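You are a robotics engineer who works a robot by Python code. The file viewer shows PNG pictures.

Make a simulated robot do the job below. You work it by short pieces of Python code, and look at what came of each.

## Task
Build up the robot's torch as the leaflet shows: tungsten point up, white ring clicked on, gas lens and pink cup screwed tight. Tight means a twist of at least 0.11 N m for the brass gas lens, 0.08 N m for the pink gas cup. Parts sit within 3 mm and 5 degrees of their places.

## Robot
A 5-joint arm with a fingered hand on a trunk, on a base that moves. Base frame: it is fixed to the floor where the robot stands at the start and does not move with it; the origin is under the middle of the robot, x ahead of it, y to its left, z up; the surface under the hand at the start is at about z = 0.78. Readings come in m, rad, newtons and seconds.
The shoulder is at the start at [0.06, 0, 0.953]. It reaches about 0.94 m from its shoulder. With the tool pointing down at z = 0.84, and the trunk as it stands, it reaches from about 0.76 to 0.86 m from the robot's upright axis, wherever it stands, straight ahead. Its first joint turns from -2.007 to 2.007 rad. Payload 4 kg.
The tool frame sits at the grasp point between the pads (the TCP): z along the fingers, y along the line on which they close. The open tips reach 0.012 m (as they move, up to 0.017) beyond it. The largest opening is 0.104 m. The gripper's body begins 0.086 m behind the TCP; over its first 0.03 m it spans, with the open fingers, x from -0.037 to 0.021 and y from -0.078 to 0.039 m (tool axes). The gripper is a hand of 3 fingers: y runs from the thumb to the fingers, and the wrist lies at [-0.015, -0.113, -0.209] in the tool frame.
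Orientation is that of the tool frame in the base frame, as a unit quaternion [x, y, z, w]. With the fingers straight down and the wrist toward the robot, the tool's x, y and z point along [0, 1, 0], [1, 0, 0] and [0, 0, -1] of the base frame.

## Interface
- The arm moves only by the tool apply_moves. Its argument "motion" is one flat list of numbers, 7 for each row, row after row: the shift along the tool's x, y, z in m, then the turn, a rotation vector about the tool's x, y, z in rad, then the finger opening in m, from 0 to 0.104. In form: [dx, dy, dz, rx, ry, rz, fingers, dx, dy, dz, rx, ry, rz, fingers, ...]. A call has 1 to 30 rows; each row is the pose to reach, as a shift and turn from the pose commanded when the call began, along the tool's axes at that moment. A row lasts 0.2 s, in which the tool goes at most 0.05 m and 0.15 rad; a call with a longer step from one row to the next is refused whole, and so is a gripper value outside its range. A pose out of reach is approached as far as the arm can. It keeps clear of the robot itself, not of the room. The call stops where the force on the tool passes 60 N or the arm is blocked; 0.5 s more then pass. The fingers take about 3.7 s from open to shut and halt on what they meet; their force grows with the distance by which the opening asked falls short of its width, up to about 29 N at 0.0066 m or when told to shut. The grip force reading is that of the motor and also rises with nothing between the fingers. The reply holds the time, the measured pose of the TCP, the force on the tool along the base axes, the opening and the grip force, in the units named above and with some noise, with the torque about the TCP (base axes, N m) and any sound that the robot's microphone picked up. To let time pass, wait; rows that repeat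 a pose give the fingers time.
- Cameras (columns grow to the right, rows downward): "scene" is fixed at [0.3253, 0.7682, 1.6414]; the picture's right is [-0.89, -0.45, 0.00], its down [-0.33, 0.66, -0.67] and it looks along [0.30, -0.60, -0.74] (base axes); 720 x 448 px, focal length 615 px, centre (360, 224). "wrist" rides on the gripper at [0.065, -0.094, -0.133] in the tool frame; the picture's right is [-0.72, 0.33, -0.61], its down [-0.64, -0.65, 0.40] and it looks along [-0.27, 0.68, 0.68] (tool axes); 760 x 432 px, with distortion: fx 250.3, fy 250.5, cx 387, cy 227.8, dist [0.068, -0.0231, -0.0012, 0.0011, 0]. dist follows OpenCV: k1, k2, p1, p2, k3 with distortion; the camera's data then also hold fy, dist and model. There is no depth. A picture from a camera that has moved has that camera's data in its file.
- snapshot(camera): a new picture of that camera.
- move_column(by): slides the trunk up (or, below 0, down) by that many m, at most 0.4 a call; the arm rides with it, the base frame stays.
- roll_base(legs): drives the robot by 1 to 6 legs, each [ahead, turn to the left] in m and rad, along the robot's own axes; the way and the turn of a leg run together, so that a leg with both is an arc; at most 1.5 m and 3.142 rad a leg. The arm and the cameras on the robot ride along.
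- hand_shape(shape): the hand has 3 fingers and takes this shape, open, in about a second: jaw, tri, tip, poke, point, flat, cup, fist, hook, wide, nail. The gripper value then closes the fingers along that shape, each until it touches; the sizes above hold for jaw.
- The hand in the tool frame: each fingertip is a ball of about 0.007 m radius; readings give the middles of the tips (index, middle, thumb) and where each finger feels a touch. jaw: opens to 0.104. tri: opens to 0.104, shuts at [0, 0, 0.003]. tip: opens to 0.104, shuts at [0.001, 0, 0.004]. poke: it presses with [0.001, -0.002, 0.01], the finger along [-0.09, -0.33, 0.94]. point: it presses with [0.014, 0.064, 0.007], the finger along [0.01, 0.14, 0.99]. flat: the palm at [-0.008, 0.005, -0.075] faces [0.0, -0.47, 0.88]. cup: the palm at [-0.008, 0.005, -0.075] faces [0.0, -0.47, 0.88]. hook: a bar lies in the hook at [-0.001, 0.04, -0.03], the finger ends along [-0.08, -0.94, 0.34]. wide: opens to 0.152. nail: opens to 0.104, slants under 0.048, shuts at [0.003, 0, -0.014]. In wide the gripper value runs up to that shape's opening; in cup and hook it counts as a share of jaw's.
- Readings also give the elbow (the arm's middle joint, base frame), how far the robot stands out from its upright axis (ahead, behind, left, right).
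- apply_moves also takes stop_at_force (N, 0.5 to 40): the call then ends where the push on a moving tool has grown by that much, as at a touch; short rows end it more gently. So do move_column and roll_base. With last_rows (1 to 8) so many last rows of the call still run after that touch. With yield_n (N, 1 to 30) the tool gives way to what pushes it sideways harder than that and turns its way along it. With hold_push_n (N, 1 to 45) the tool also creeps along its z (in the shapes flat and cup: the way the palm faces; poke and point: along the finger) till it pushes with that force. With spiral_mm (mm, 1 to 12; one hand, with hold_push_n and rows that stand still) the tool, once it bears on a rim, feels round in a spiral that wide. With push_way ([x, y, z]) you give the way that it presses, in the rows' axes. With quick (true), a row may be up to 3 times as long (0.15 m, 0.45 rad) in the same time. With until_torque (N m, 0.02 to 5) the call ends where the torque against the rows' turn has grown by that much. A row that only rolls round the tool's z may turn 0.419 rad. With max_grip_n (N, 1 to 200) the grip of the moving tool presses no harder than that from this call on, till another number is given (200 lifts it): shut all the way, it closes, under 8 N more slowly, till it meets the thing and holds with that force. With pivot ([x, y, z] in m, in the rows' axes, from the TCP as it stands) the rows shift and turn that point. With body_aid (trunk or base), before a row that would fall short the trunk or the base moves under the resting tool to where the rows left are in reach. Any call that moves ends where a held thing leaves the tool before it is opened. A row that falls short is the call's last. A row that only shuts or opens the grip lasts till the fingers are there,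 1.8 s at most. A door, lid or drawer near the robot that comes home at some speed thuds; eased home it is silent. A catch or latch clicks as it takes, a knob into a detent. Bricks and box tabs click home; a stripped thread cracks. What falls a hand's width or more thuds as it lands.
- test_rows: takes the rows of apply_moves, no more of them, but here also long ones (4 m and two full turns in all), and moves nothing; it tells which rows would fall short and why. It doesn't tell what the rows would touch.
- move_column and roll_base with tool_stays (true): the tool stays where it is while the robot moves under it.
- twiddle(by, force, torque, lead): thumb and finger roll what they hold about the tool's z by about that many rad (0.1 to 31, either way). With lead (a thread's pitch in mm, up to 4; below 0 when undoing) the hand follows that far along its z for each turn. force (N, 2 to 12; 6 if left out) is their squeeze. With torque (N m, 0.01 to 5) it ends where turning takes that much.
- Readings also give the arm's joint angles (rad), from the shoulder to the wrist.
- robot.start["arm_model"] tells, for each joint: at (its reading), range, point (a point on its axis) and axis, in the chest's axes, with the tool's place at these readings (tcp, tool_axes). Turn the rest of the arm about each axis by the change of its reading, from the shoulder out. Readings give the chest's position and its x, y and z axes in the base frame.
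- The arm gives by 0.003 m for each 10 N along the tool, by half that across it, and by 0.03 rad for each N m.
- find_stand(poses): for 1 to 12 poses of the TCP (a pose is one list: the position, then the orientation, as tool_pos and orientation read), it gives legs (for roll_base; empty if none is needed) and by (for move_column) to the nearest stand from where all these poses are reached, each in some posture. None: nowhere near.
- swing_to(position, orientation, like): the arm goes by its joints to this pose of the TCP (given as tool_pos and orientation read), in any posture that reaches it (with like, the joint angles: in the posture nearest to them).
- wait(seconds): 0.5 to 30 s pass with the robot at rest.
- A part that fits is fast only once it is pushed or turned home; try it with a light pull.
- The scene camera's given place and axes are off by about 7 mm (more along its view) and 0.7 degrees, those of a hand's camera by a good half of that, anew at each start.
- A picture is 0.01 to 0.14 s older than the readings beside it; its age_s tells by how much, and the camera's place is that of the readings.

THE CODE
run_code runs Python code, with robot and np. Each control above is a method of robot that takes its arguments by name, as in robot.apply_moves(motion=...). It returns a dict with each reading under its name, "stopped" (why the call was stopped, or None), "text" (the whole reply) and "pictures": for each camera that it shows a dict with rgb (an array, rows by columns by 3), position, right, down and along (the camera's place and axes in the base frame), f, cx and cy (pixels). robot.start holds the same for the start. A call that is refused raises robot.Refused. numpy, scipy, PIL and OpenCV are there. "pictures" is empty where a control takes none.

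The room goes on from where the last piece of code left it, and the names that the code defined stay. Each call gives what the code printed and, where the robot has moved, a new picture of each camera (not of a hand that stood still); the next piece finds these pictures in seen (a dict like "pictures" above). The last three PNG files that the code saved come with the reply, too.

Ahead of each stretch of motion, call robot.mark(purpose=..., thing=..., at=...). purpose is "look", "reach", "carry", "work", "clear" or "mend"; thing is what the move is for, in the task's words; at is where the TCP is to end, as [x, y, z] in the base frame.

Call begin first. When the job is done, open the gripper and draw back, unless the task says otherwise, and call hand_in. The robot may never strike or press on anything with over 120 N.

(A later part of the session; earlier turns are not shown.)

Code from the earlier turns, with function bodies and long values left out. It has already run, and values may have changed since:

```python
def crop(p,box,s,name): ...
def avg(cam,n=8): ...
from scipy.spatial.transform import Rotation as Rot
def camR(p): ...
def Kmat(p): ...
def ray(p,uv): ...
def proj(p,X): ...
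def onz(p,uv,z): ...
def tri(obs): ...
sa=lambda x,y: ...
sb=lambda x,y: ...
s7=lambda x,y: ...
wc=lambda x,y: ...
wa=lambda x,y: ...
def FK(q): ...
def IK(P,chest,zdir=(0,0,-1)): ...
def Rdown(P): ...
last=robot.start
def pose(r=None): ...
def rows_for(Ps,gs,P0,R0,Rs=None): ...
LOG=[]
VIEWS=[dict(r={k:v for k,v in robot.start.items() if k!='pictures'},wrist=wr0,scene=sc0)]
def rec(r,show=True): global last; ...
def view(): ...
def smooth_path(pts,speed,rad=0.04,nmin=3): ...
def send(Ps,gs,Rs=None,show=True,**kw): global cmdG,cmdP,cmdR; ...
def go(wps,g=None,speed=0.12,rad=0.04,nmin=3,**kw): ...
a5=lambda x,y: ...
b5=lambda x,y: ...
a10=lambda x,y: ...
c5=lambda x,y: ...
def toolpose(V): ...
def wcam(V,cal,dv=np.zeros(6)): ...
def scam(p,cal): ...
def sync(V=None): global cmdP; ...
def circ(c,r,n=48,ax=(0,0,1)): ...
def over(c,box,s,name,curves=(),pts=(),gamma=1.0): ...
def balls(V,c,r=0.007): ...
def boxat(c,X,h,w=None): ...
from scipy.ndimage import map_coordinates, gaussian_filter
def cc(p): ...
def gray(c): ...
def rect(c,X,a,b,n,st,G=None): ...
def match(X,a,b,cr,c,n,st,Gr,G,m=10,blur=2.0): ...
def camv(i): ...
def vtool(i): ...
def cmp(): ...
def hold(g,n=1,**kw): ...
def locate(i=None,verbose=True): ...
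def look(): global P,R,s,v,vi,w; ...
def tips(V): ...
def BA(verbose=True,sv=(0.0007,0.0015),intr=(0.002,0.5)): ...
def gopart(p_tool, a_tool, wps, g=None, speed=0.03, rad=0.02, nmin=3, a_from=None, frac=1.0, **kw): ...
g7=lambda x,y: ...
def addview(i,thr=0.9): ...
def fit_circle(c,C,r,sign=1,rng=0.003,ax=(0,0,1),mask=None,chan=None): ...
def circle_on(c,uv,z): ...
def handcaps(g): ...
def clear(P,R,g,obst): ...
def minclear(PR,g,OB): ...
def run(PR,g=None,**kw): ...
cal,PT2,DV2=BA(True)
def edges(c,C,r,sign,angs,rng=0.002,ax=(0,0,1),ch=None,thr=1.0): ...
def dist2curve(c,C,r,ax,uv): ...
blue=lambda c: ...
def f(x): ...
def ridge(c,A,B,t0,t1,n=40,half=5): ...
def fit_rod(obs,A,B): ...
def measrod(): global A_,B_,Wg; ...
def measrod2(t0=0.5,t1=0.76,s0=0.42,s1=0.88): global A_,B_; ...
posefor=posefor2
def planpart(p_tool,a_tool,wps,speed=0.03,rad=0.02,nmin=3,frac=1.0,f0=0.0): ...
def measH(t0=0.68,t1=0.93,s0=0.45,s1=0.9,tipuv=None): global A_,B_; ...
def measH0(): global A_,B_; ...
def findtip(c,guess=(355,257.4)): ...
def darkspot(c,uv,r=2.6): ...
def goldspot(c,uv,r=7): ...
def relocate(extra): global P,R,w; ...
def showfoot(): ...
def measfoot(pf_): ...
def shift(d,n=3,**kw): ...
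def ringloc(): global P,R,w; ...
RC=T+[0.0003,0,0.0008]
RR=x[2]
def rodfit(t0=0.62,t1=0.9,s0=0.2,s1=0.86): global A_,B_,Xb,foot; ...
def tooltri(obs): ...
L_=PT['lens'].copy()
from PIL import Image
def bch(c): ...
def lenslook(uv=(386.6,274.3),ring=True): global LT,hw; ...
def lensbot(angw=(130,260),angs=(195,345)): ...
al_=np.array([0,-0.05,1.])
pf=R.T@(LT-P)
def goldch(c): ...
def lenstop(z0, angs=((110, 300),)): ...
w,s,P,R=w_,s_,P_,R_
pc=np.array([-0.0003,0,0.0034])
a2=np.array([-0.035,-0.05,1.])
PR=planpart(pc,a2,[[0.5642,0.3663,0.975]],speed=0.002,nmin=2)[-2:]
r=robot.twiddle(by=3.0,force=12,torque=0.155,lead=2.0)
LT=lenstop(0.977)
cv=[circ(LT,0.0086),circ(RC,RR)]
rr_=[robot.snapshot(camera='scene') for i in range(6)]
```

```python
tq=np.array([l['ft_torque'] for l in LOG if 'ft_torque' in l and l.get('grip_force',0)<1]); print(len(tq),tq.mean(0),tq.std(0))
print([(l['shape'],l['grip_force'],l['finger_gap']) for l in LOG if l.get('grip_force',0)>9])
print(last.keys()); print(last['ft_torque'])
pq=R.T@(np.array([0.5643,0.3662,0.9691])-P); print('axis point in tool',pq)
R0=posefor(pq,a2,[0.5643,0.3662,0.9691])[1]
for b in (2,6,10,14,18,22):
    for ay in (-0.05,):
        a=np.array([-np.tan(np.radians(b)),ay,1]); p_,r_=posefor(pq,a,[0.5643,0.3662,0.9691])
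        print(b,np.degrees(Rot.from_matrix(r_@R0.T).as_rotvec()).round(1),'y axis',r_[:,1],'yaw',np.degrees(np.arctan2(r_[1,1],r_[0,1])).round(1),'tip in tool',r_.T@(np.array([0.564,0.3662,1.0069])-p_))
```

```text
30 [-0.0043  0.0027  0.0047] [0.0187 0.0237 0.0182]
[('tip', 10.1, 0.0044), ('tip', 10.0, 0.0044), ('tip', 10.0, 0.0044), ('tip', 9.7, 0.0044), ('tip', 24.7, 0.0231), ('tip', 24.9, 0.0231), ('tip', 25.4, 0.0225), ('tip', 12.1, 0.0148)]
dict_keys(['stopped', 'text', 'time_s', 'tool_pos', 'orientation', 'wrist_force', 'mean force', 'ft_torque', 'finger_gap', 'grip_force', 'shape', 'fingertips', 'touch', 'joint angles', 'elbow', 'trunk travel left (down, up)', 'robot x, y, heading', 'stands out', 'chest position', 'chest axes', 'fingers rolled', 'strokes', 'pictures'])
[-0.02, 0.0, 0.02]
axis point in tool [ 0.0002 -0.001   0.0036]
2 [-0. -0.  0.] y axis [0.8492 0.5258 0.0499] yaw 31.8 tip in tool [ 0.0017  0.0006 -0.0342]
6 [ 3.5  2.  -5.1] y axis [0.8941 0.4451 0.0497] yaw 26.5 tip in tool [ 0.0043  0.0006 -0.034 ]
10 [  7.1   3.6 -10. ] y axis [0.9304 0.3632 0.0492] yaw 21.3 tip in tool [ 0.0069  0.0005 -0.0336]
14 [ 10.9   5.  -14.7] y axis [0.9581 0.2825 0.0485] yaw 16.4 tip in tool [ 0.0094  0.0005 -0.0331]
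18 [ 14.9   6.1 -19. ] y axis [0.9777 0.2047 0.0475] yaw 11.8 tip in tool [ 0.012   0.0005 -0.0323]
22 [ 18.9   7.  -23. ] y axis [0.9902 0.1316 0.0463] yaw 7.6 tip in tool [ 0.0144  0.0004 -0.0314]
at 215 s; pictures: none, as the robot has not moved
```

```python
Q=np.array([0.5643,0.3662,0.9691])
cmdP,cmdR=posefor(pq,a2,Q)
r=hold(0.0,1,max_grip_n=18)
def swing(b0,b1,n,**kw):
    return run([posefor(pq,[-np.tan(np.radians(b)),-0.05,1],Q) for b in np.linspace(b0,b1,n+1)[1:]],g=0.0,**kw)
r=swing(2,10,6,until_torque=0.25)
look(); ringloc()
LT=lenstop(0.977)
cv=[circ(LT,0.0086),circ(RC,RR)]
over(w,(320,225,440,335),9,'a.png',cv,[LT])
over(s,boxat(s,[0.5643,0.3662,0.985],42),11,'b.png',cv,[LT])
```

```text
time_s: 216.3
tool_pos: [0.5644, 0.366, 0.9724]
orientation: [0.485, 0.874, 0.03, -0.004]
wrist_force: [2.2, 0.3, 0.1]
mean force: [1.09, 0.36, 0.18]
ft_torque: [-0.02, -0.04, -0.04]
finger_gap: 0.0139
grip_force: 18.2
shape: tip
fingertips: [[0.0008, 0.0127, 0.0037], [-0.0083, -0.0026, -0.0593], [0.0, -0.0153, 0.0036]]
touch: [[-0.0001, 0.0092, 0.0039], -, [0.0003, -0.0114, 0.0032]]
joint angles: [-0.6, 0.351, 0.0, 1.56, 0.0, 0.534, 0.054]
joints allow a turn about the tool's z of: [0.0, 0.0]
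chest position: [0.0008, 0.0013, 0.9536] 

cmd [0.5652 0.3664 0.9727] err mm [-0.815  -0.3558 -0.2985] rot err [ 0.0014  0.0013 -0.0023]
time_s: 217.8
tool_pos: [0.563, 0.3668, 0.9731]
orientation: [0.558, 0.825, 0.067, -0.059]
wrist_force: [2.1, 1.9, 0.9]
ft_torque: [-0.02, 0.02, 0.12]
finger_gap: 0.0137
grip_force: 17.7
shape: tip
fingertips: [[0.0008, 0.0127, 0.0037], [-0.0083, -0.0026, -0.0593], [-0.0029, -0.0144, 0.0028]]
touch: [[-0.0001, 0.0099, 0.0041], -, [-0.0013, -0.0113, 0.003]]
joint angles: [-0.59, 0.335, 0.0, 1.595, 0.0, 0.503, 0.267]
joints allow a turn about the tool's z of: [0.0, 0.0]
chest position: [0.0009, 0.0015, 0.9536] 

cmd [0.5654 0.3657 0.9726] err mm [-2.4127  1.0669  0.4851] rot err [ 0.0053 -0.0011 -0.0045]
view 56
view 56 leaflet 14 ['s1']
['Lx1', 'Lx2', 'Lx3', 'Lx5', 'Lx6', 'Lx7']
dv [ 0.6  0.   0.8 -1.  -1.9 -0.1] rms 0.15
tool [0.5648 0.3662 0.9729] z [-0.0237  0.1763 -0.9841] vs cmd [-0.6  0.4  0.3]
ringloc 30 [0.5646 0.3664 0.9727] [-0.1  0.1  0.8 -0.9 -0.2 -0.7]
lens top [0.5649 0.3659 0.9765] 0.0087 0.23 27 25 tool [ 0.0001  0.0003 -0.0038]
at 218 s; pictures: scene, wrist, a.png, b.png
```

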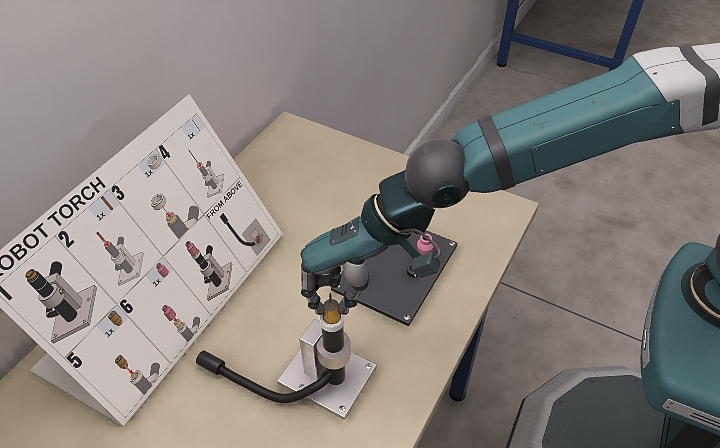

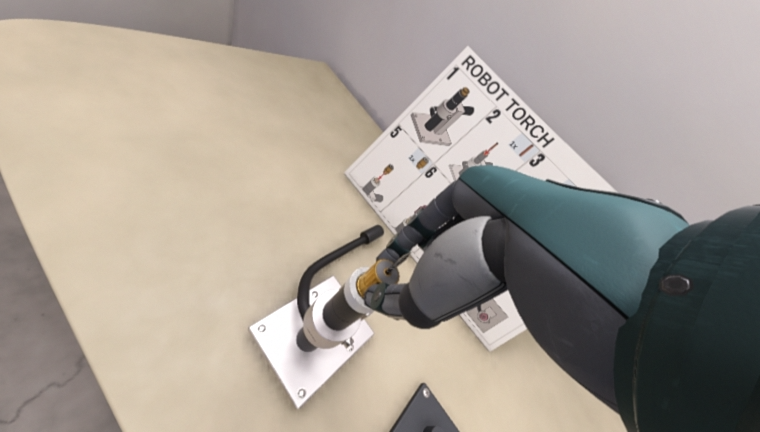

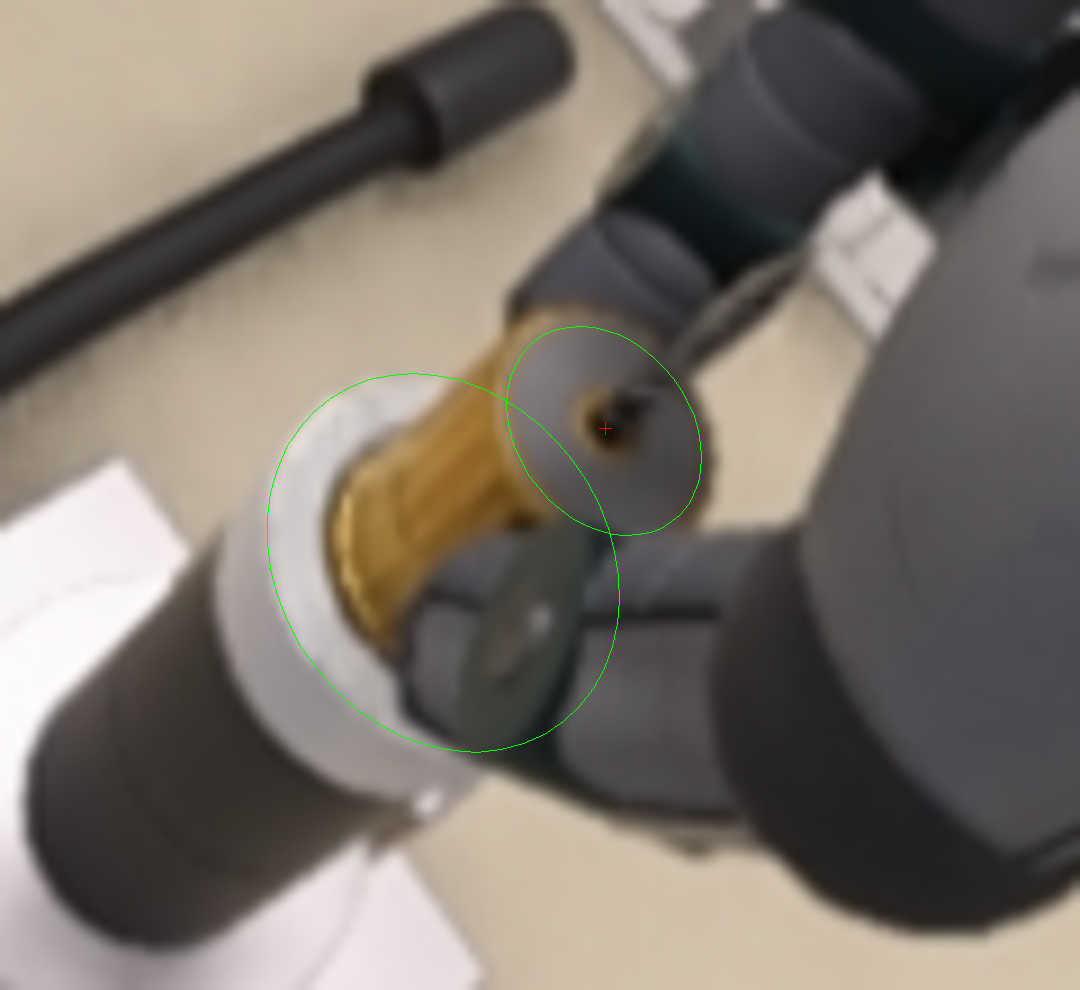

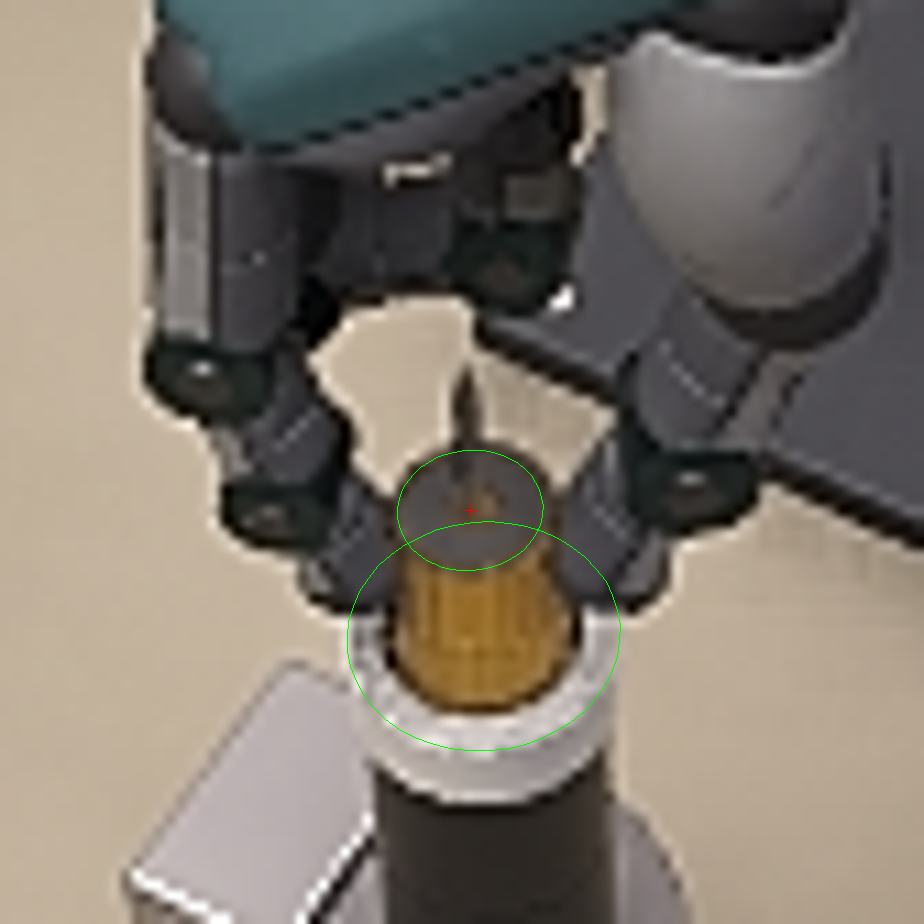

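```python
r=swing(10,17,5,until_torque=0.12)
tq=[r['ft_torque']]
r=robot.wait(seconds=0.5); rec(r); tq.append(r['ft_torque']); print(tq)
```

```text
time_s: 219.2
tool_pos: [0.5633, 0.3681, 0.9737]
orientation: [0.611, 0.777, 0.11, -0.102]
wrist_force: [2.8, 6.5, 0.6]
ft_torque: [-0.01, 0.01, 0.14]
finger_gap: 0.0137
grip_force: 17.8
shape: tip
fingertips: [[0.0008, 0.0127, 0.0037], [-0.0083, -0.0026, -0.0593], [0.0027, -0.0155, 0.002]]
touch: [[-0.0007, 0.0107, 0.004], -, [0.0014, -0.0098, 0.002]]
joint angles: [-0.583, 0.311, 0.0, 1.656, 0.0, 0.429, 0.447]
joints allow a turn about the tool's z of: [0.0, 0.0]
chest position: [0.0008, 0.0018, 0.9537] 

cmd [0.5654 0.3652 0.9725] err mm [-2.137   2.9274  1.2144] rot err [ 0.0029  0.0013 -0.0045]
time_s: 219.7
tool_pos: [0.5632, 0.3682, 0.9737]
orientation: [0.611, 0.777, 0.11, -0.102]
wrist_force: [2.1, 6.8, 0.8]
mean force: [2.44, 6.02, -0.08]
ft_torque: [0.03, -0.04, 0.15]
finger_gap: 0.0138
grip_force: 17.9
shape: tip
fingertips: [[0.0008, 0.0127, 0.0037], [-0.0083, -0.0026, -0.0593], [0.0027, -0.0155, 0.002]]
touch: [[0.0002, 0.0102, 0.0049], -, [0.0018, -0.0101, 0.0019]]
joint angles: [-0.583, 0.311, 0.0, 1.655, 0.0, 0.429, 0.447]
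chest position: [0.0008, 0.0019, 0.9537] 

[[-0.01, 0.01, 0.14], [0.03, -0.04, 0.15]]
at 220 s; pictures: scene, wrist
```

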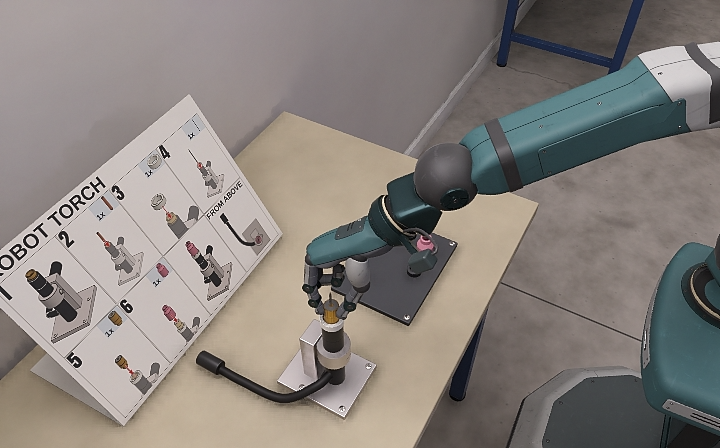

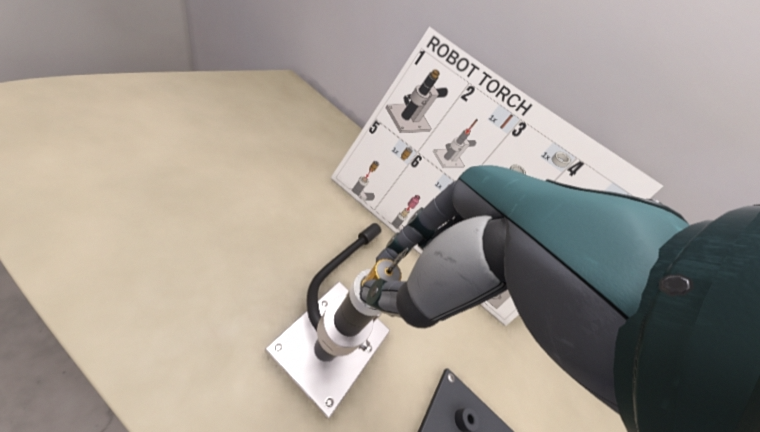

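```python
r=swing(17,20.5,3,until_torque=0.08)
tq=[r['ft_torque']]
r=robot.wait(seconds=0.5); rec(r); tq.append(r['ft_torque']); print(tq)
look(); ringloc()
F=np.array(r['mean force']); print('about torch axis',[round(t[2]+np.cross(P-Q,F)[2],3) for t in tq])
LT=lenstop(0.977)
cv=[circ(LT,0.0086),circ(RC,RR)]
over(w,(320,225,440,335),9,'a.png',cv,[LT])
over(s,boxat(s,[0.5643,0.3662,0.985],42),11,'b.png',cv,[LT])
```

```text
time_s: 220.5
tool_pos: [0.5631, 0.3685, 0.9736]
orientation: [0.631, 0.755, 0.131, -0.12]
wrist_force: [2.2, 7.3, -0.8]
ft_torque: [0.01, -0.02, 0.11]
finger_gap: 0.0143
grip_force: 17.7
shape: tip
fingertips: [[0.0008, 0.0127, 0.0037], [-0.0083, -0.0026, -0.0593], [0.0013, -0.0145, 0.0025]]
touch: [[0.0005, 0.01, 0.003], -, [0.0, -0.0096, 0.0025]]
joint angles: [-0.581, 0.298, 0.0, 1.686, 0.0, 0.389, 0.525]
joints allow a turn about the tool's z of: [0.0, 0.0]
chest position: [0.0008, 0.0019, 0.9537] 

cmd [0.5654 0.3649 0.9724] err mm [-2.305   3.5988  1.198 ] rot err [ 0.0042 -0.0029 -0.0101]
time_s: 221.0
tool_pos: [0.5631, 0.3685, 0.9736]
orientation: [0.632, 0.754, 0.132, -0.12]
wrist_force: [3.5, 6.4, 0.6]
mean force: [2.76, 6.7, -0.05]
ft_torque: [0.0, -0.03, 0.14]
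finger_gap: 0.0143
grip_force: 17.6
shape: tip
fingertips: [[0.0008, 0.0127, 0.0037], [-0.0083, -0.0026, -0.0593], [0.0013, -0.0145, 0.0025]]
touch: [[-0.0008, 0.0099, 0.0029], -, [0.0007, -0.0105, 0.0018]]
joint angles: [-0.581, 0.298, 0.0, 1.688, 0.0, 0.387, 0.527]
chest position: [0.0008, 0.0019, 0.9537] 

[[0.01, -0.02, 0.11], [0.0, -0.03, 0.14]]
view 57
view 57 leaflet 26 ['s1']
['Lx2', 'Lx3', 'Lx5', 'Lx6', 'Lx7']
dv [ 0.1  0.2 -0.7 -0.1  0.8  0.6] rms 0.07
tool [0.5637 0.3676 0.9721] z [-0.014   0.3511 -0.9362] vs cmd [-1.7  2.7 -0.3]
ringloc 28 [0.5638 0.3677 0.9724] [ 0.1 -0.2 -0.7 -1.   0.8  0.5]
about torch axis [np.float64(0.102), np.float64(0.132)]
lens top [0.5647 0.3659 0.9771] 0.0087 0.21 25 23 tool [-0.0001  0.0008 -0.0051]
at 221 s; pictures: scene, wrist, a.png, b.png
```

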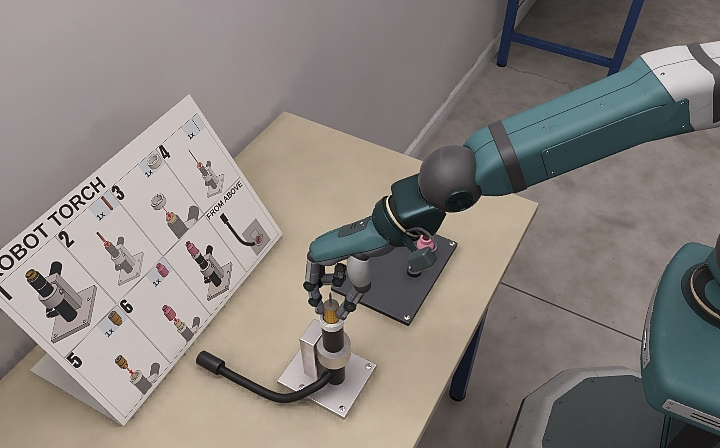

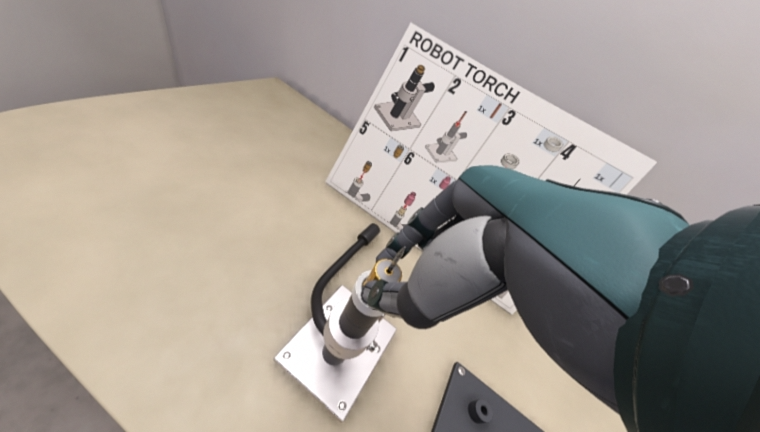

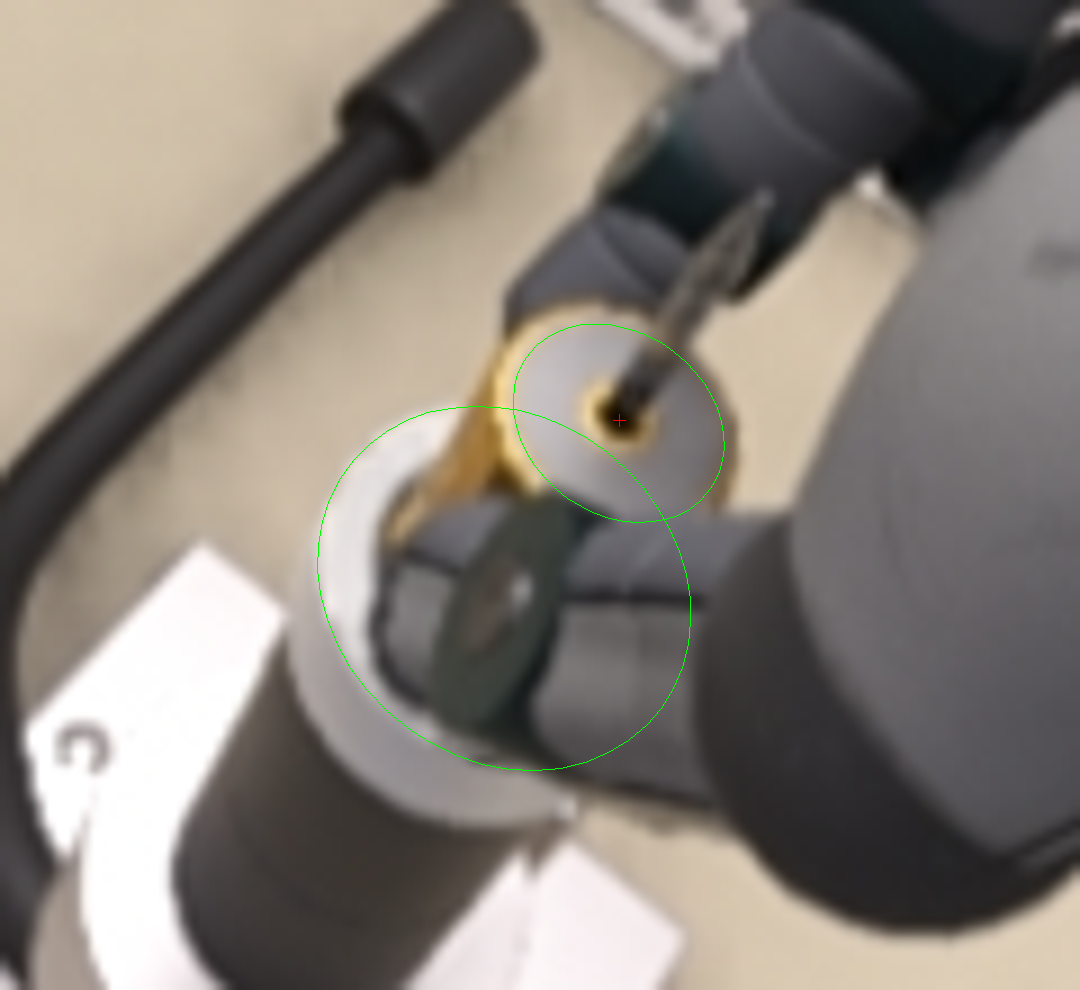

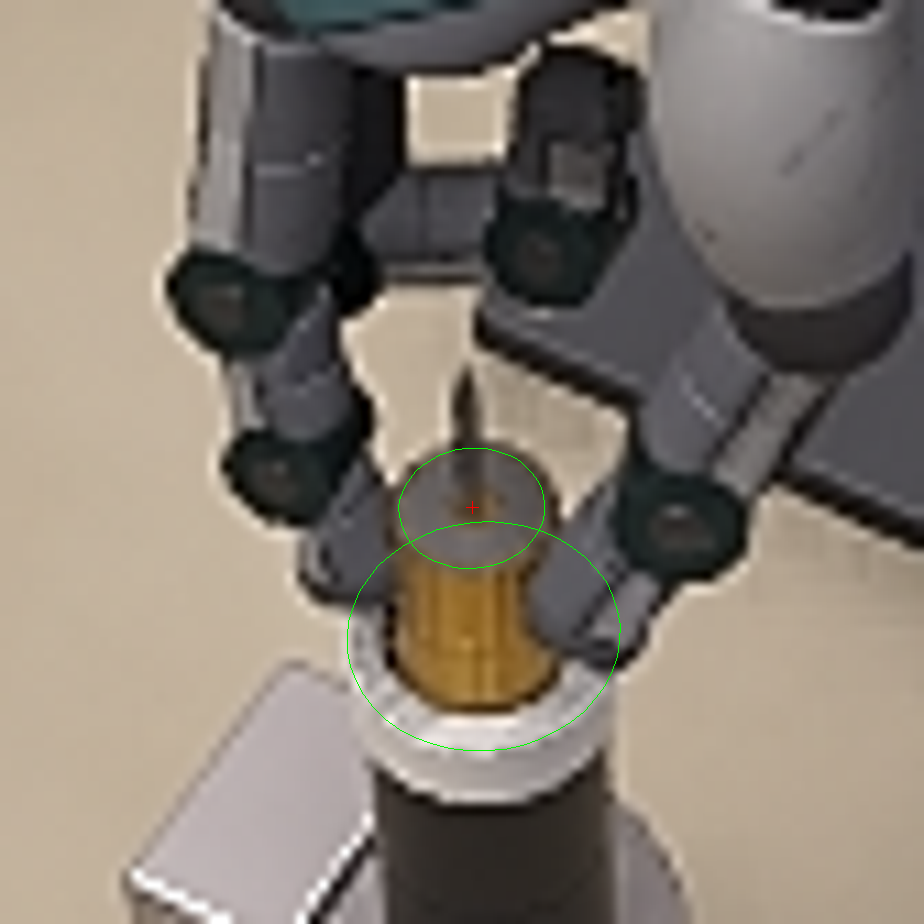

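```python
ims=[]
for i in (53,54,55,56,57):
    c=scam(VIEWS[i]['scene'],cal); b=boxat(c,[0.5643,0.3662,0.962],14,12); a=c['rgbf'][b[1]:b[3],b[0]:b[2]]
    a=np.clip((a[:,:,0]-70)*2.6,0,255).astype(np.uint8); ims.append(np.array(Image.fromarray(a).resize((24*13,28*13),Image.BICUBIC)))
Image.fromarray(np.hstack(ims)).save('a.png')
# unwrap the lens side from the wrist pictures
ims=[]
for i in (53,54,55,56,57):
    c=camv(i); th=np.radians(np.linspace(90,270,360)); zz=np.linspace(0.978,0.95,200); TH,ZZ=np.meshgrid(th,zz)
    X=np.c_[0.5643+0.01*np.cos(TH.ravel()),0.3662+0.01*np.sin(TH.ravel()),ZZ.ravel()]; uv=proj(c,X)
    a=np.stack([map_coordinates(c['rgbf'][:,:,k],[uv[:,1]-.5,uv[:,0]-.5],order=3).reshape(TH.shape) for k in range(3)],2); ims.append(np.clip((a-20)*1.6,0,255).astype(np.uint8))
Image.fromarray(np.vstack(ims)).resize((540,1100)).save('b.png')
```

```text
at 221 s; pictures: a.png, b.png
```

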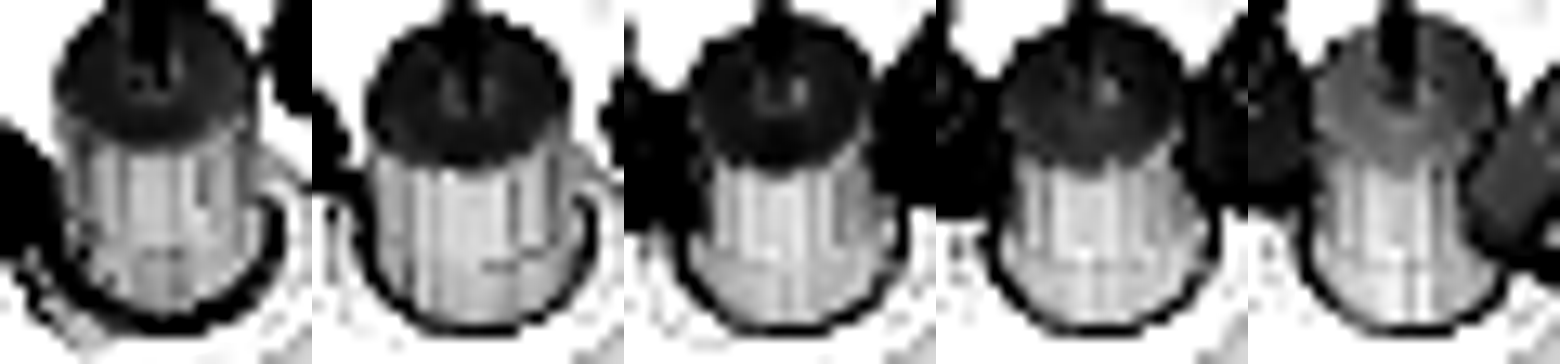

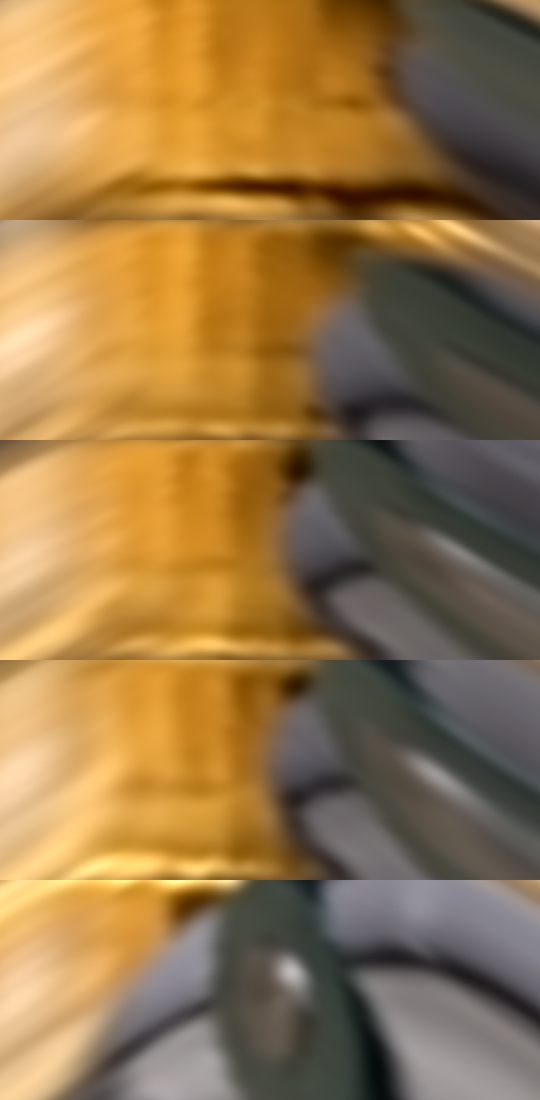

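```python
n=6
PR=[posefor(pq,[-np.tan(np.radians(20.5+8*t)),-0.05,1],Q+t*np.array([-0.0003,-0.0028,0])) for t in np.linspace(0,1,n+1)[1:]]
print(robot.test_rows(motion=rows_for([p for p,_ in PR],[0]*n,cmdP,cmdR,[q for _,q in PR]))['text'])
r=run(PR,g=0.0,until_torque=0.1,max_grip_n=21)
tq=[r['ft_torque']]
r=robot.wait(seconds=0.5); rec(r); tq.append(r['ft_torque']); print(tq)
look(); ringloc()
F=np.array(r['mean force']); print('about torch axis',[round(t[2]+np.cross(P-Q,F)[2],3) for t in tq])
cv=[circ(RC,RR)]
over(w,(320,225,440,335),9,'a.png',cv)
over(s,boxat(s,[0.5643,0.3662,0.985],42),11,'b.png',cv)
ims=[]
for i in (55,56,57,vi):
    c=scam(VIEWS[i]['scene'],cal); b=boxat(c,[0.5643,0.3662,0.962],14,12); a=c['rgbf'][b[1]:b[3],b[0]:b[2]]
    a=np.clip((a[:,:,0]-70)*2.6,0,255).astype(np.uint8); ims.append(np.array(Image.fromarray(a).resize((24*13,28*13),Image.BICUBIC)))
Image.fromarray(np.hstack(ims)).save('c.png')
```

```text
every row is in reach
fingertips at the last pose, as now bent (base frame): [[0.577, 0.365, 0.971], [0.561, 0.326, 1.021], [0.549, 0.363, 0.971]]
time_s: 222.7
tool_pos: [0.5635, 0.3639, 0.9717]
orientation: [0.671, 0.699, 0.187, -0.161]
wrist_force: [3.1, 7.0, -0.3]
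ft_torque: [-0.03, -0.06, 0.1]
finger_gap: 0.0127
grip_force: 20.9
shape: tip
fingertips: [[0.0014, 0.0141, 0.0044], [-0.0083, -0.0026, -0.0593], [0.0024, -0.0148, 0.002]]
touch: [[0.0006, 0.0097, 0.0041], -, [0.0022, -0.0097, 0.0025]]
joint angles: [-0.569, 0.264, 0.0, 1.777, 0.0, 0.271, 0.703]
joints allow a turn about the tool's z of: [0.0, 0.0]
chest position: [0.0008, 0.0019, 0.9537] 

cmd [0.5649 0.3615 0.9722] err mm [-1.4446  2.3772 -0.4651] rot err [ 0.0026 -0.0002 -0.008 ]
time_s: 223.2
tool_pos: [0.5635, 0.3638, 0.9717]
orientation: [0.671, 0.699, 0.187, -0.161]
wrist_force: [3.4, 6.7, 0.0]
mean force: [2.51, 6.85, 0.29]
ft_torque: [-0.04, -0.04, 0.08]
finger_gap: 0.0127
grip_force: 21.1
shape: tip
fingertips: [[0.0014, 0.0141, 0.0044], [-0.0083, -0.0026, -0.0593], [0.0024, -0.0148, 0.002]]
touch: [[0.0003, 0.0096, 0.004], -, [0.0016, -0.0101, 0.0024]]
joint angles: [-0.569, 0.264, 0.0, 1.777, 0.0, 0.269, 0.703]
chest position: [0.0008, 0.0019, 0.9537] 

[[-0.03, -0.06, 0.1], [-0.04, -0.04, 0.08]]
view 58
view 58 leaflet 35 ['s1']
['Lx2', 'Lx3', 'Lx5', 'Lx6']
dv [ 1.4 -0.8  0.2 -1.  -0.   0.8] rms 0.14
tool [0.5642 0.3635 0.9725] z [ 0.0262  0.478  -0.8779] vs cmd [-0.7  2.   0.3]
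ringloc 28 [0.5641 0.3637 0.9721] [ 0.9 -0.4  0.4 -0.4  1.   0.8]
about torch axis [np.float64(0.105), np.float64(0.085)]
at 223 s; pictures: scene, wrist, a.png, b.png, c.png
```

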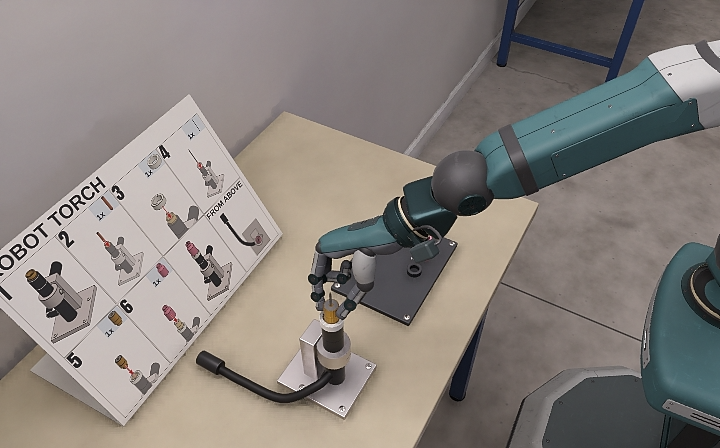

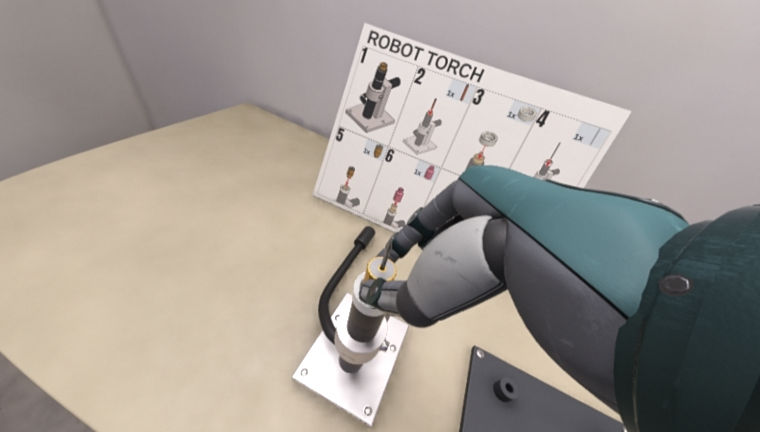

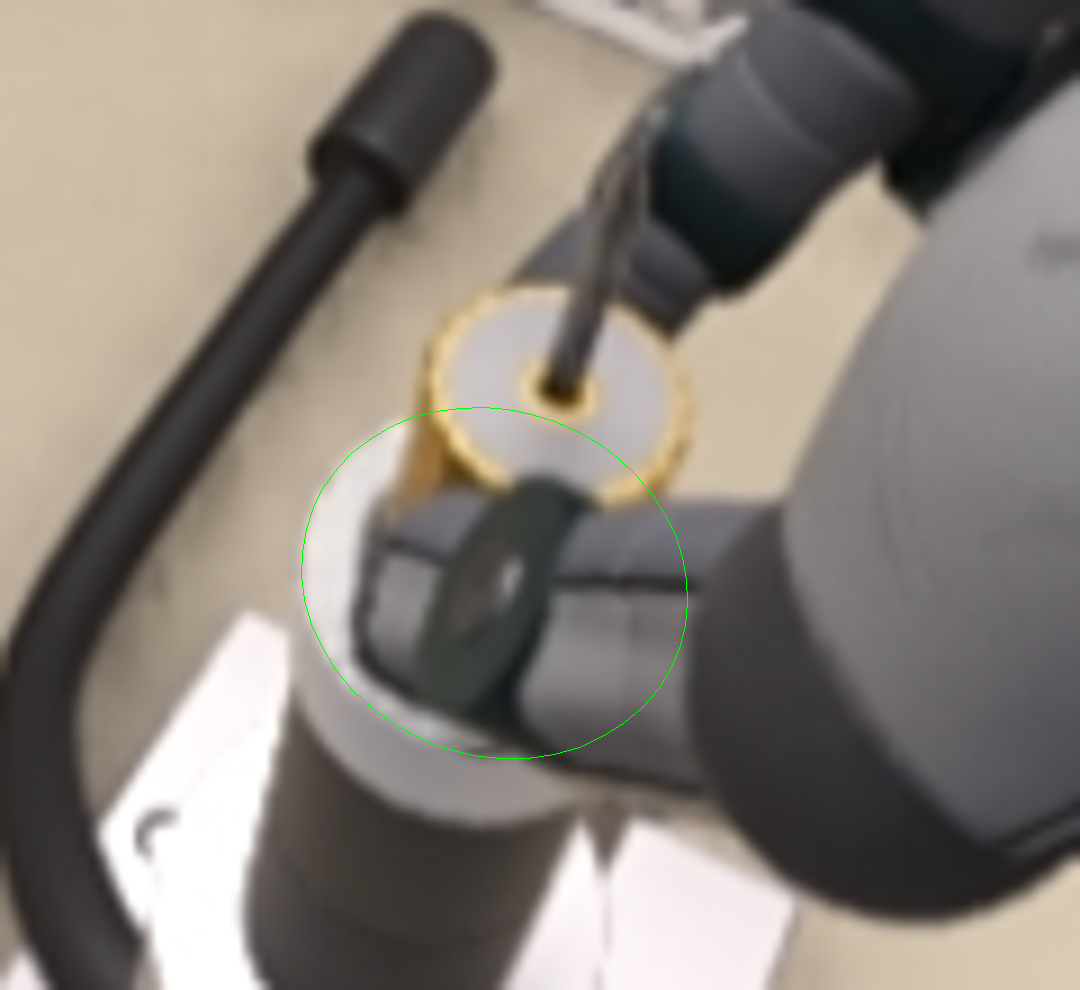

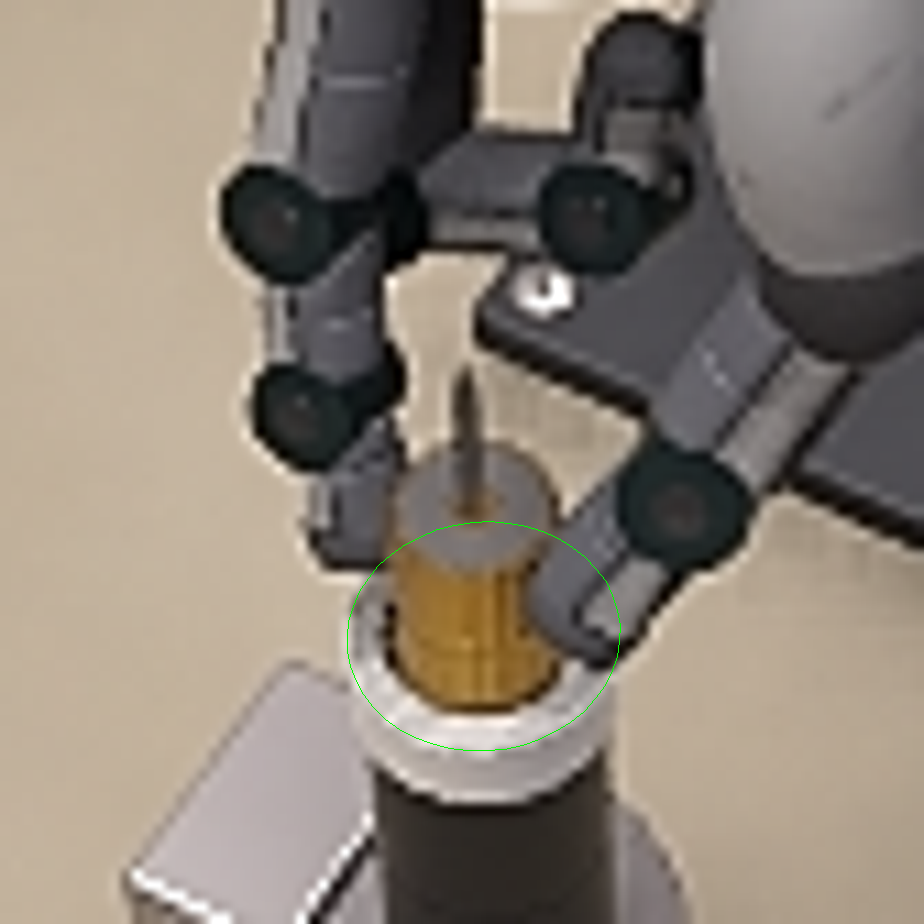

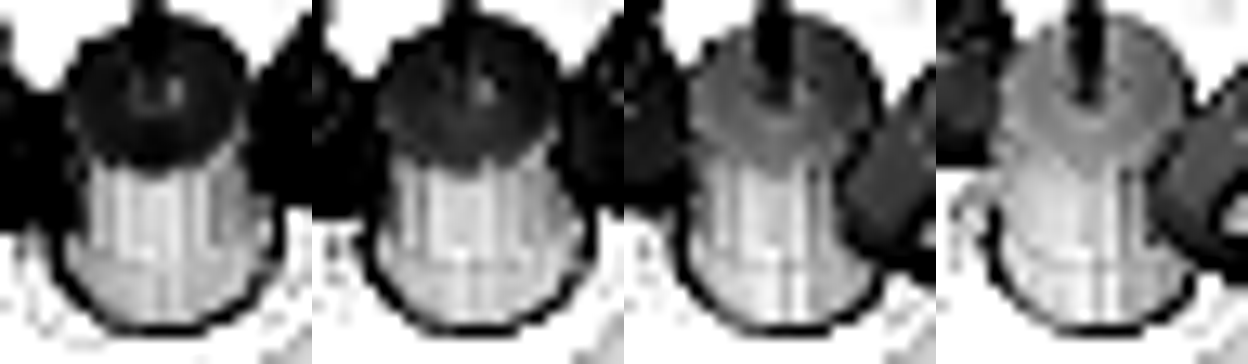

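```python
print([ (l['time_s'],l['heard']) for l in LOG if 'heard' in l])
np.set_printoptions(linewidth=200)
for i in (53,54,55,56,57,58):
    c=scam(VIEWS[i]['scene'],cal); b=boxat(c,[0.5643,0.3662,0.962],14,12); a=c['rgbf'][b[1]:b[3],b[0]:b[2],0]
    for rows in ((14,16),(17,19),(21,23)):
        print(i,rows,a[rows[0]:rows[1],6:19].mean(0).round(0).astype(int))
ims=[]
for i in (47,54,55,56,57,58):
    c=camv(i); C=np.array([0.5645,0.3661,0.977]) if i>50 else L_
    t=np.linspace(-0.013,0.013,330); U,V_=np.meshgrid(t,-t); X=np.c_[C[0]+U.ravel(),C[1]+V_.ravel(),np.full(U.size,C[2])]; uv=proj(c,X)
    a=np.stack([map_coordinates(c['rgbf'][:,:,k],[uv[:,1]-.5,uv[:,0]-.5],order=3).reshape(U.shape) for k in range(3)],2)
    a=a+1.5*(a-gaussian_filter(a,(10,10,0))); ims.append(np.clip(a,0,255).astype(np.uint8))
Image.fromarray(np.vstack([np.hstack(ims[:3]),np.hstack(ims[3:])])).resize((1485,990)).save('a.png')
```

```text
[(39.0, 'snap')]
53 (14, 16) [104 124 139 120 147 145 146 132 152 110 132 137 108]
53 (17, 19) [ 97 106 133 130 140 144 146 136 142 148 138 137 120]
53 (21, 23) [ 68  97 104 141 126 128 132 117 125 145 133 117  71]
54 (14, 16) [134 123 150 140 153 151 148 150 157 113 147 138 104]
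54 (17, 19) [132 123 152 140 153 150 153 151 154 122 150 142 110]
54 (21, 23) [120 102 150 129 142 140 144 145 139 129 140 139 129]
55 (14, 16) [ 96 137 134 156 143 151 154 156 134 151 116 122 115]
55 (17, 19) [ 95 142 134 156 146 152 150 159 138 151 119 133 126]
55 (21, 23) [104 133 140 142 146 150 138 151 138 140 139 144 140]
56 (14, 16) [102 141 119 155 148 150 150 154 136 141 130 128 112]
56 (17, 19) [110 148 129 157 152 148 151 157 142 148 130 138 128]
56 (21, 23) [109 142 147 144 151 157 144 154 146 145 148 148 145]
57 (14, 16) [113 141 130 154 148 146 143 149 113 129  81  93  95]
57 (17, 19) [118 149 137 158 154 143 145 158 125 138 102  71  80]
57 (21, 23) [119 147 151 154 161 162 140 166 136 138 140 136 120]
58 (14, 16) [142 148 152 151 152 147 143 151 111 130  89  91  96]
58 (17, 19) [142 152 155 155 158 143 145 158 124 140  96  88  78]
58 (21, 23) [143 147 158 154 160 164 142 165 135 138 142 128 125]
at 223 s; pictures: a.png
```

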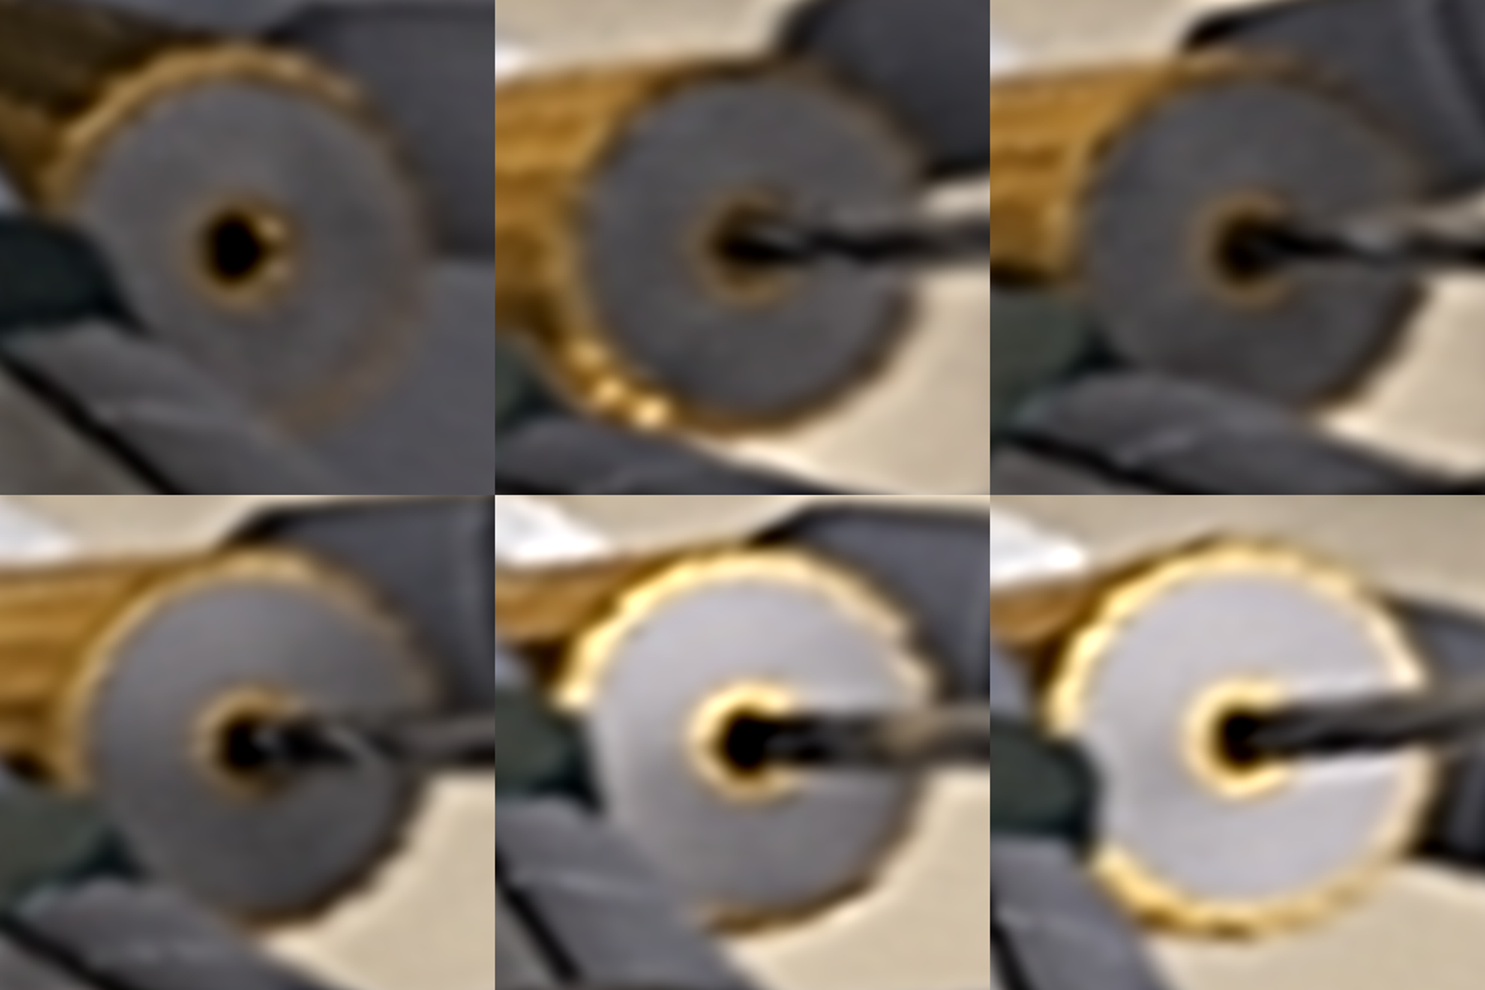

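```python
n=5
Q1=Q+np.array([-0.0003,-0.0028,0])
PR=[posefor(pq,[-np.tan(np.radians(28.5+10*t)),-0.05,1],Q1+t*np.array([0.0003,0.0015,0])) for t in np.linspace(0,1,n+1)[1:]]
tr=robot.test_rows(motion=rows_for([p for p,_ in PR],[0]*n,cmdP,cmdR,[q for _,q in PR])); print(tr['text'])
print(np.degrees(Rot.from_matrix(PR[-1][1]@cmdR.T).as_rotvec()))
if tr['text'].startswith('every'):
    r=hold(0.0,1,max_grip_n=200)
    r=run(PR,g=0.0,until_torque=0.12)
    tq=[r['ft_torque']]
    r=robot.wait(seconds=0.5); rec(r); tq.append(r['ft_torque']); print(tq)
    look(); ringloc()
    F=np.array(r['mean force']); print('about torch axis',[round(t[2]+np.cross(P-Q,F)[2],3) for t in tq], 'axis in tool',R.T@(Q-P))
    cv=[circ(RC,RR)]
    over(w,(320,225,440,335),9,'a.png',cv)
    over(s,boxat(s,[0.5643,0.3662,0.985],42),11,'b.png',cv)
    def knurl(ii):
        for i in ii:
            c=scam(VIEWS[i]['scene'],cal); b=boxat(c,[0.5643,0.3662,0.962],14,12); a=c['rgbf'][b[1]:b[3],b[0]:b[2],0]
            for rows in ((17,19),(21,23)): print(i,rows,a[rows[0]:rows[1],6:19].mean(0).round(0).astype(int))
    knurl((58,vi))
```

```text
every row is in reach
fingertips at the last pose, as now bent (base frame): [[0.579, 0.366, 0.971], [0.556, 0.32, 1.014], [0.55, 0.367, 0.972]]
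[10.0001 -0.1733 -7.1139]
time_s: 223.8
tool_pos: [0.5637, 0.3641, 0.9717]
orientation: [0.671, 0.699, 0.187, -0.161]
wrist_force: [3.6, 7.6, -0.1]
mean force: [2.91, 7.33, -0.07]
ft_torque: [-0.04, -0.04, 0.11]
finger_gap: 0.0126
grip_force: 29.2
shape: tip
fingertips: [[0.0022, 0.0132, 0.0033], [-0.0083, -0.0026, -0.0593], [0.0024, -0.0148, 0.002]]
touch: [[0.001, 0.0106, 0.0044], -, [0.0022, -0.0098, 0.0025]]
joint angles: [-0.569, 0.264, 0.0, 1.777, 0.0, 0.269, 0.703]
joints allow a turn about the tool's z of: [0.0, 0.0]
chest position: [0.0009, 0.0019, 0.9537] 

cmd [0.5649 0.3615 0.9722] err mm [-1.2446  2.5772 -0.4651] rot err [ 0.0026 -0.0002 -0.008 ]
time_s: 225.3
tool_pos: [0.5645, 0.3665, 0.9727]
orientation: [0.697, 0.637, 0.256, -0.206]
wrist_force: [2.9, 11.6, 0.1]
ft_torque: [-0.02, -0.12, 0.08]
finger_gap: 0.0122
grip_force: 29.1
shape: tip
fingertips: [[0.0022, 0.0132, 0.0033], [-0.0083, -0.0026, -0.0593], [0.0047, -0.0149, 0.002]]
touch: [[-0.0001, 0.0092, 0.0033], -, [0.002, -0.0099, 0.0007]]
joint angles: [-0.565, 0.239, 0.0, 1.873, 0.0, 0.105, 0.89]
joints allow a turn about the tool's z of: [0.0, 0.0]
chest position: [-0.0003, 0.0016, 0.9537] 

cmd [0.565  0.3624 0.9718] err mm [-0.4643  4.0812  0.9143] rot err [ 0.0046 -0.0029 -0.0056]
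time_s: 225.8
tool_pos: [0.5646, 0.3665, 0.9728]
orientation: [0.697, 0.637, 0.256, -0.206]
wrist_force: [1.9, 13.4, -0.4]
mean force: [2.87, 12.44, -0.04]
ft_torque: [-0.03, -0.08, 0.05]
finger_gap: 0.0121
grip_force: 29.4
shape: tip
fingertips: [[0.0011, 0.0121, 0.004], [-0.0083, -0.0026, -0.0593], [0.0047, -0.0149, 0.002]]
touch: [[-0.0002, 0.0095, 0.0028], -, [0.0018, -0.0103, 0.001]]
joint angles: [-0.565, 0.239, 0.0, 1.874, 0.0, 0.103, 0.89]
chest position: [-0.0004, 0.0017, 0.9538] 

[[-0.02, -0.12, 0.08], [-0.03, -0.08, 0.05]]
view 59
view 59 leaflet 40 ['s1']
['Lx2', 'Lx3', 'Lx5']
dv [ 0.2  0.6  0.5 -1.9 -1.3 -0.5] rms 0.14
tool [0.5651 0.3654 0.9722] z [ 0.0933  0.6126 -0.7849] vs cmd [0.2 3.  0.4]
ringloc 21 [0.565  0.3657 0.9719] [-0.4  1.   0.6 -1.2  0.  -0.6]
about torch axis [np.float64(0.09), np.float64(0.06)] axis in tool [-0.0014 -0.0008  0.0024]
58 (17, 19) [142 152 155 155 158 143 145 158 124 140  96  88  78]
58 (21, 23) [143 147 158 154 160 164 142 165 135 138 142 128 125]
59 (17, 19) [143 147 155 147 150 136 140 116  95  99 100  87  54]
59 (21, 23) [142 140 150 144 148 149 140 149 124 100  87  78  83]
at 226 s; pictures: scene, wrist, a.png, b.png
```

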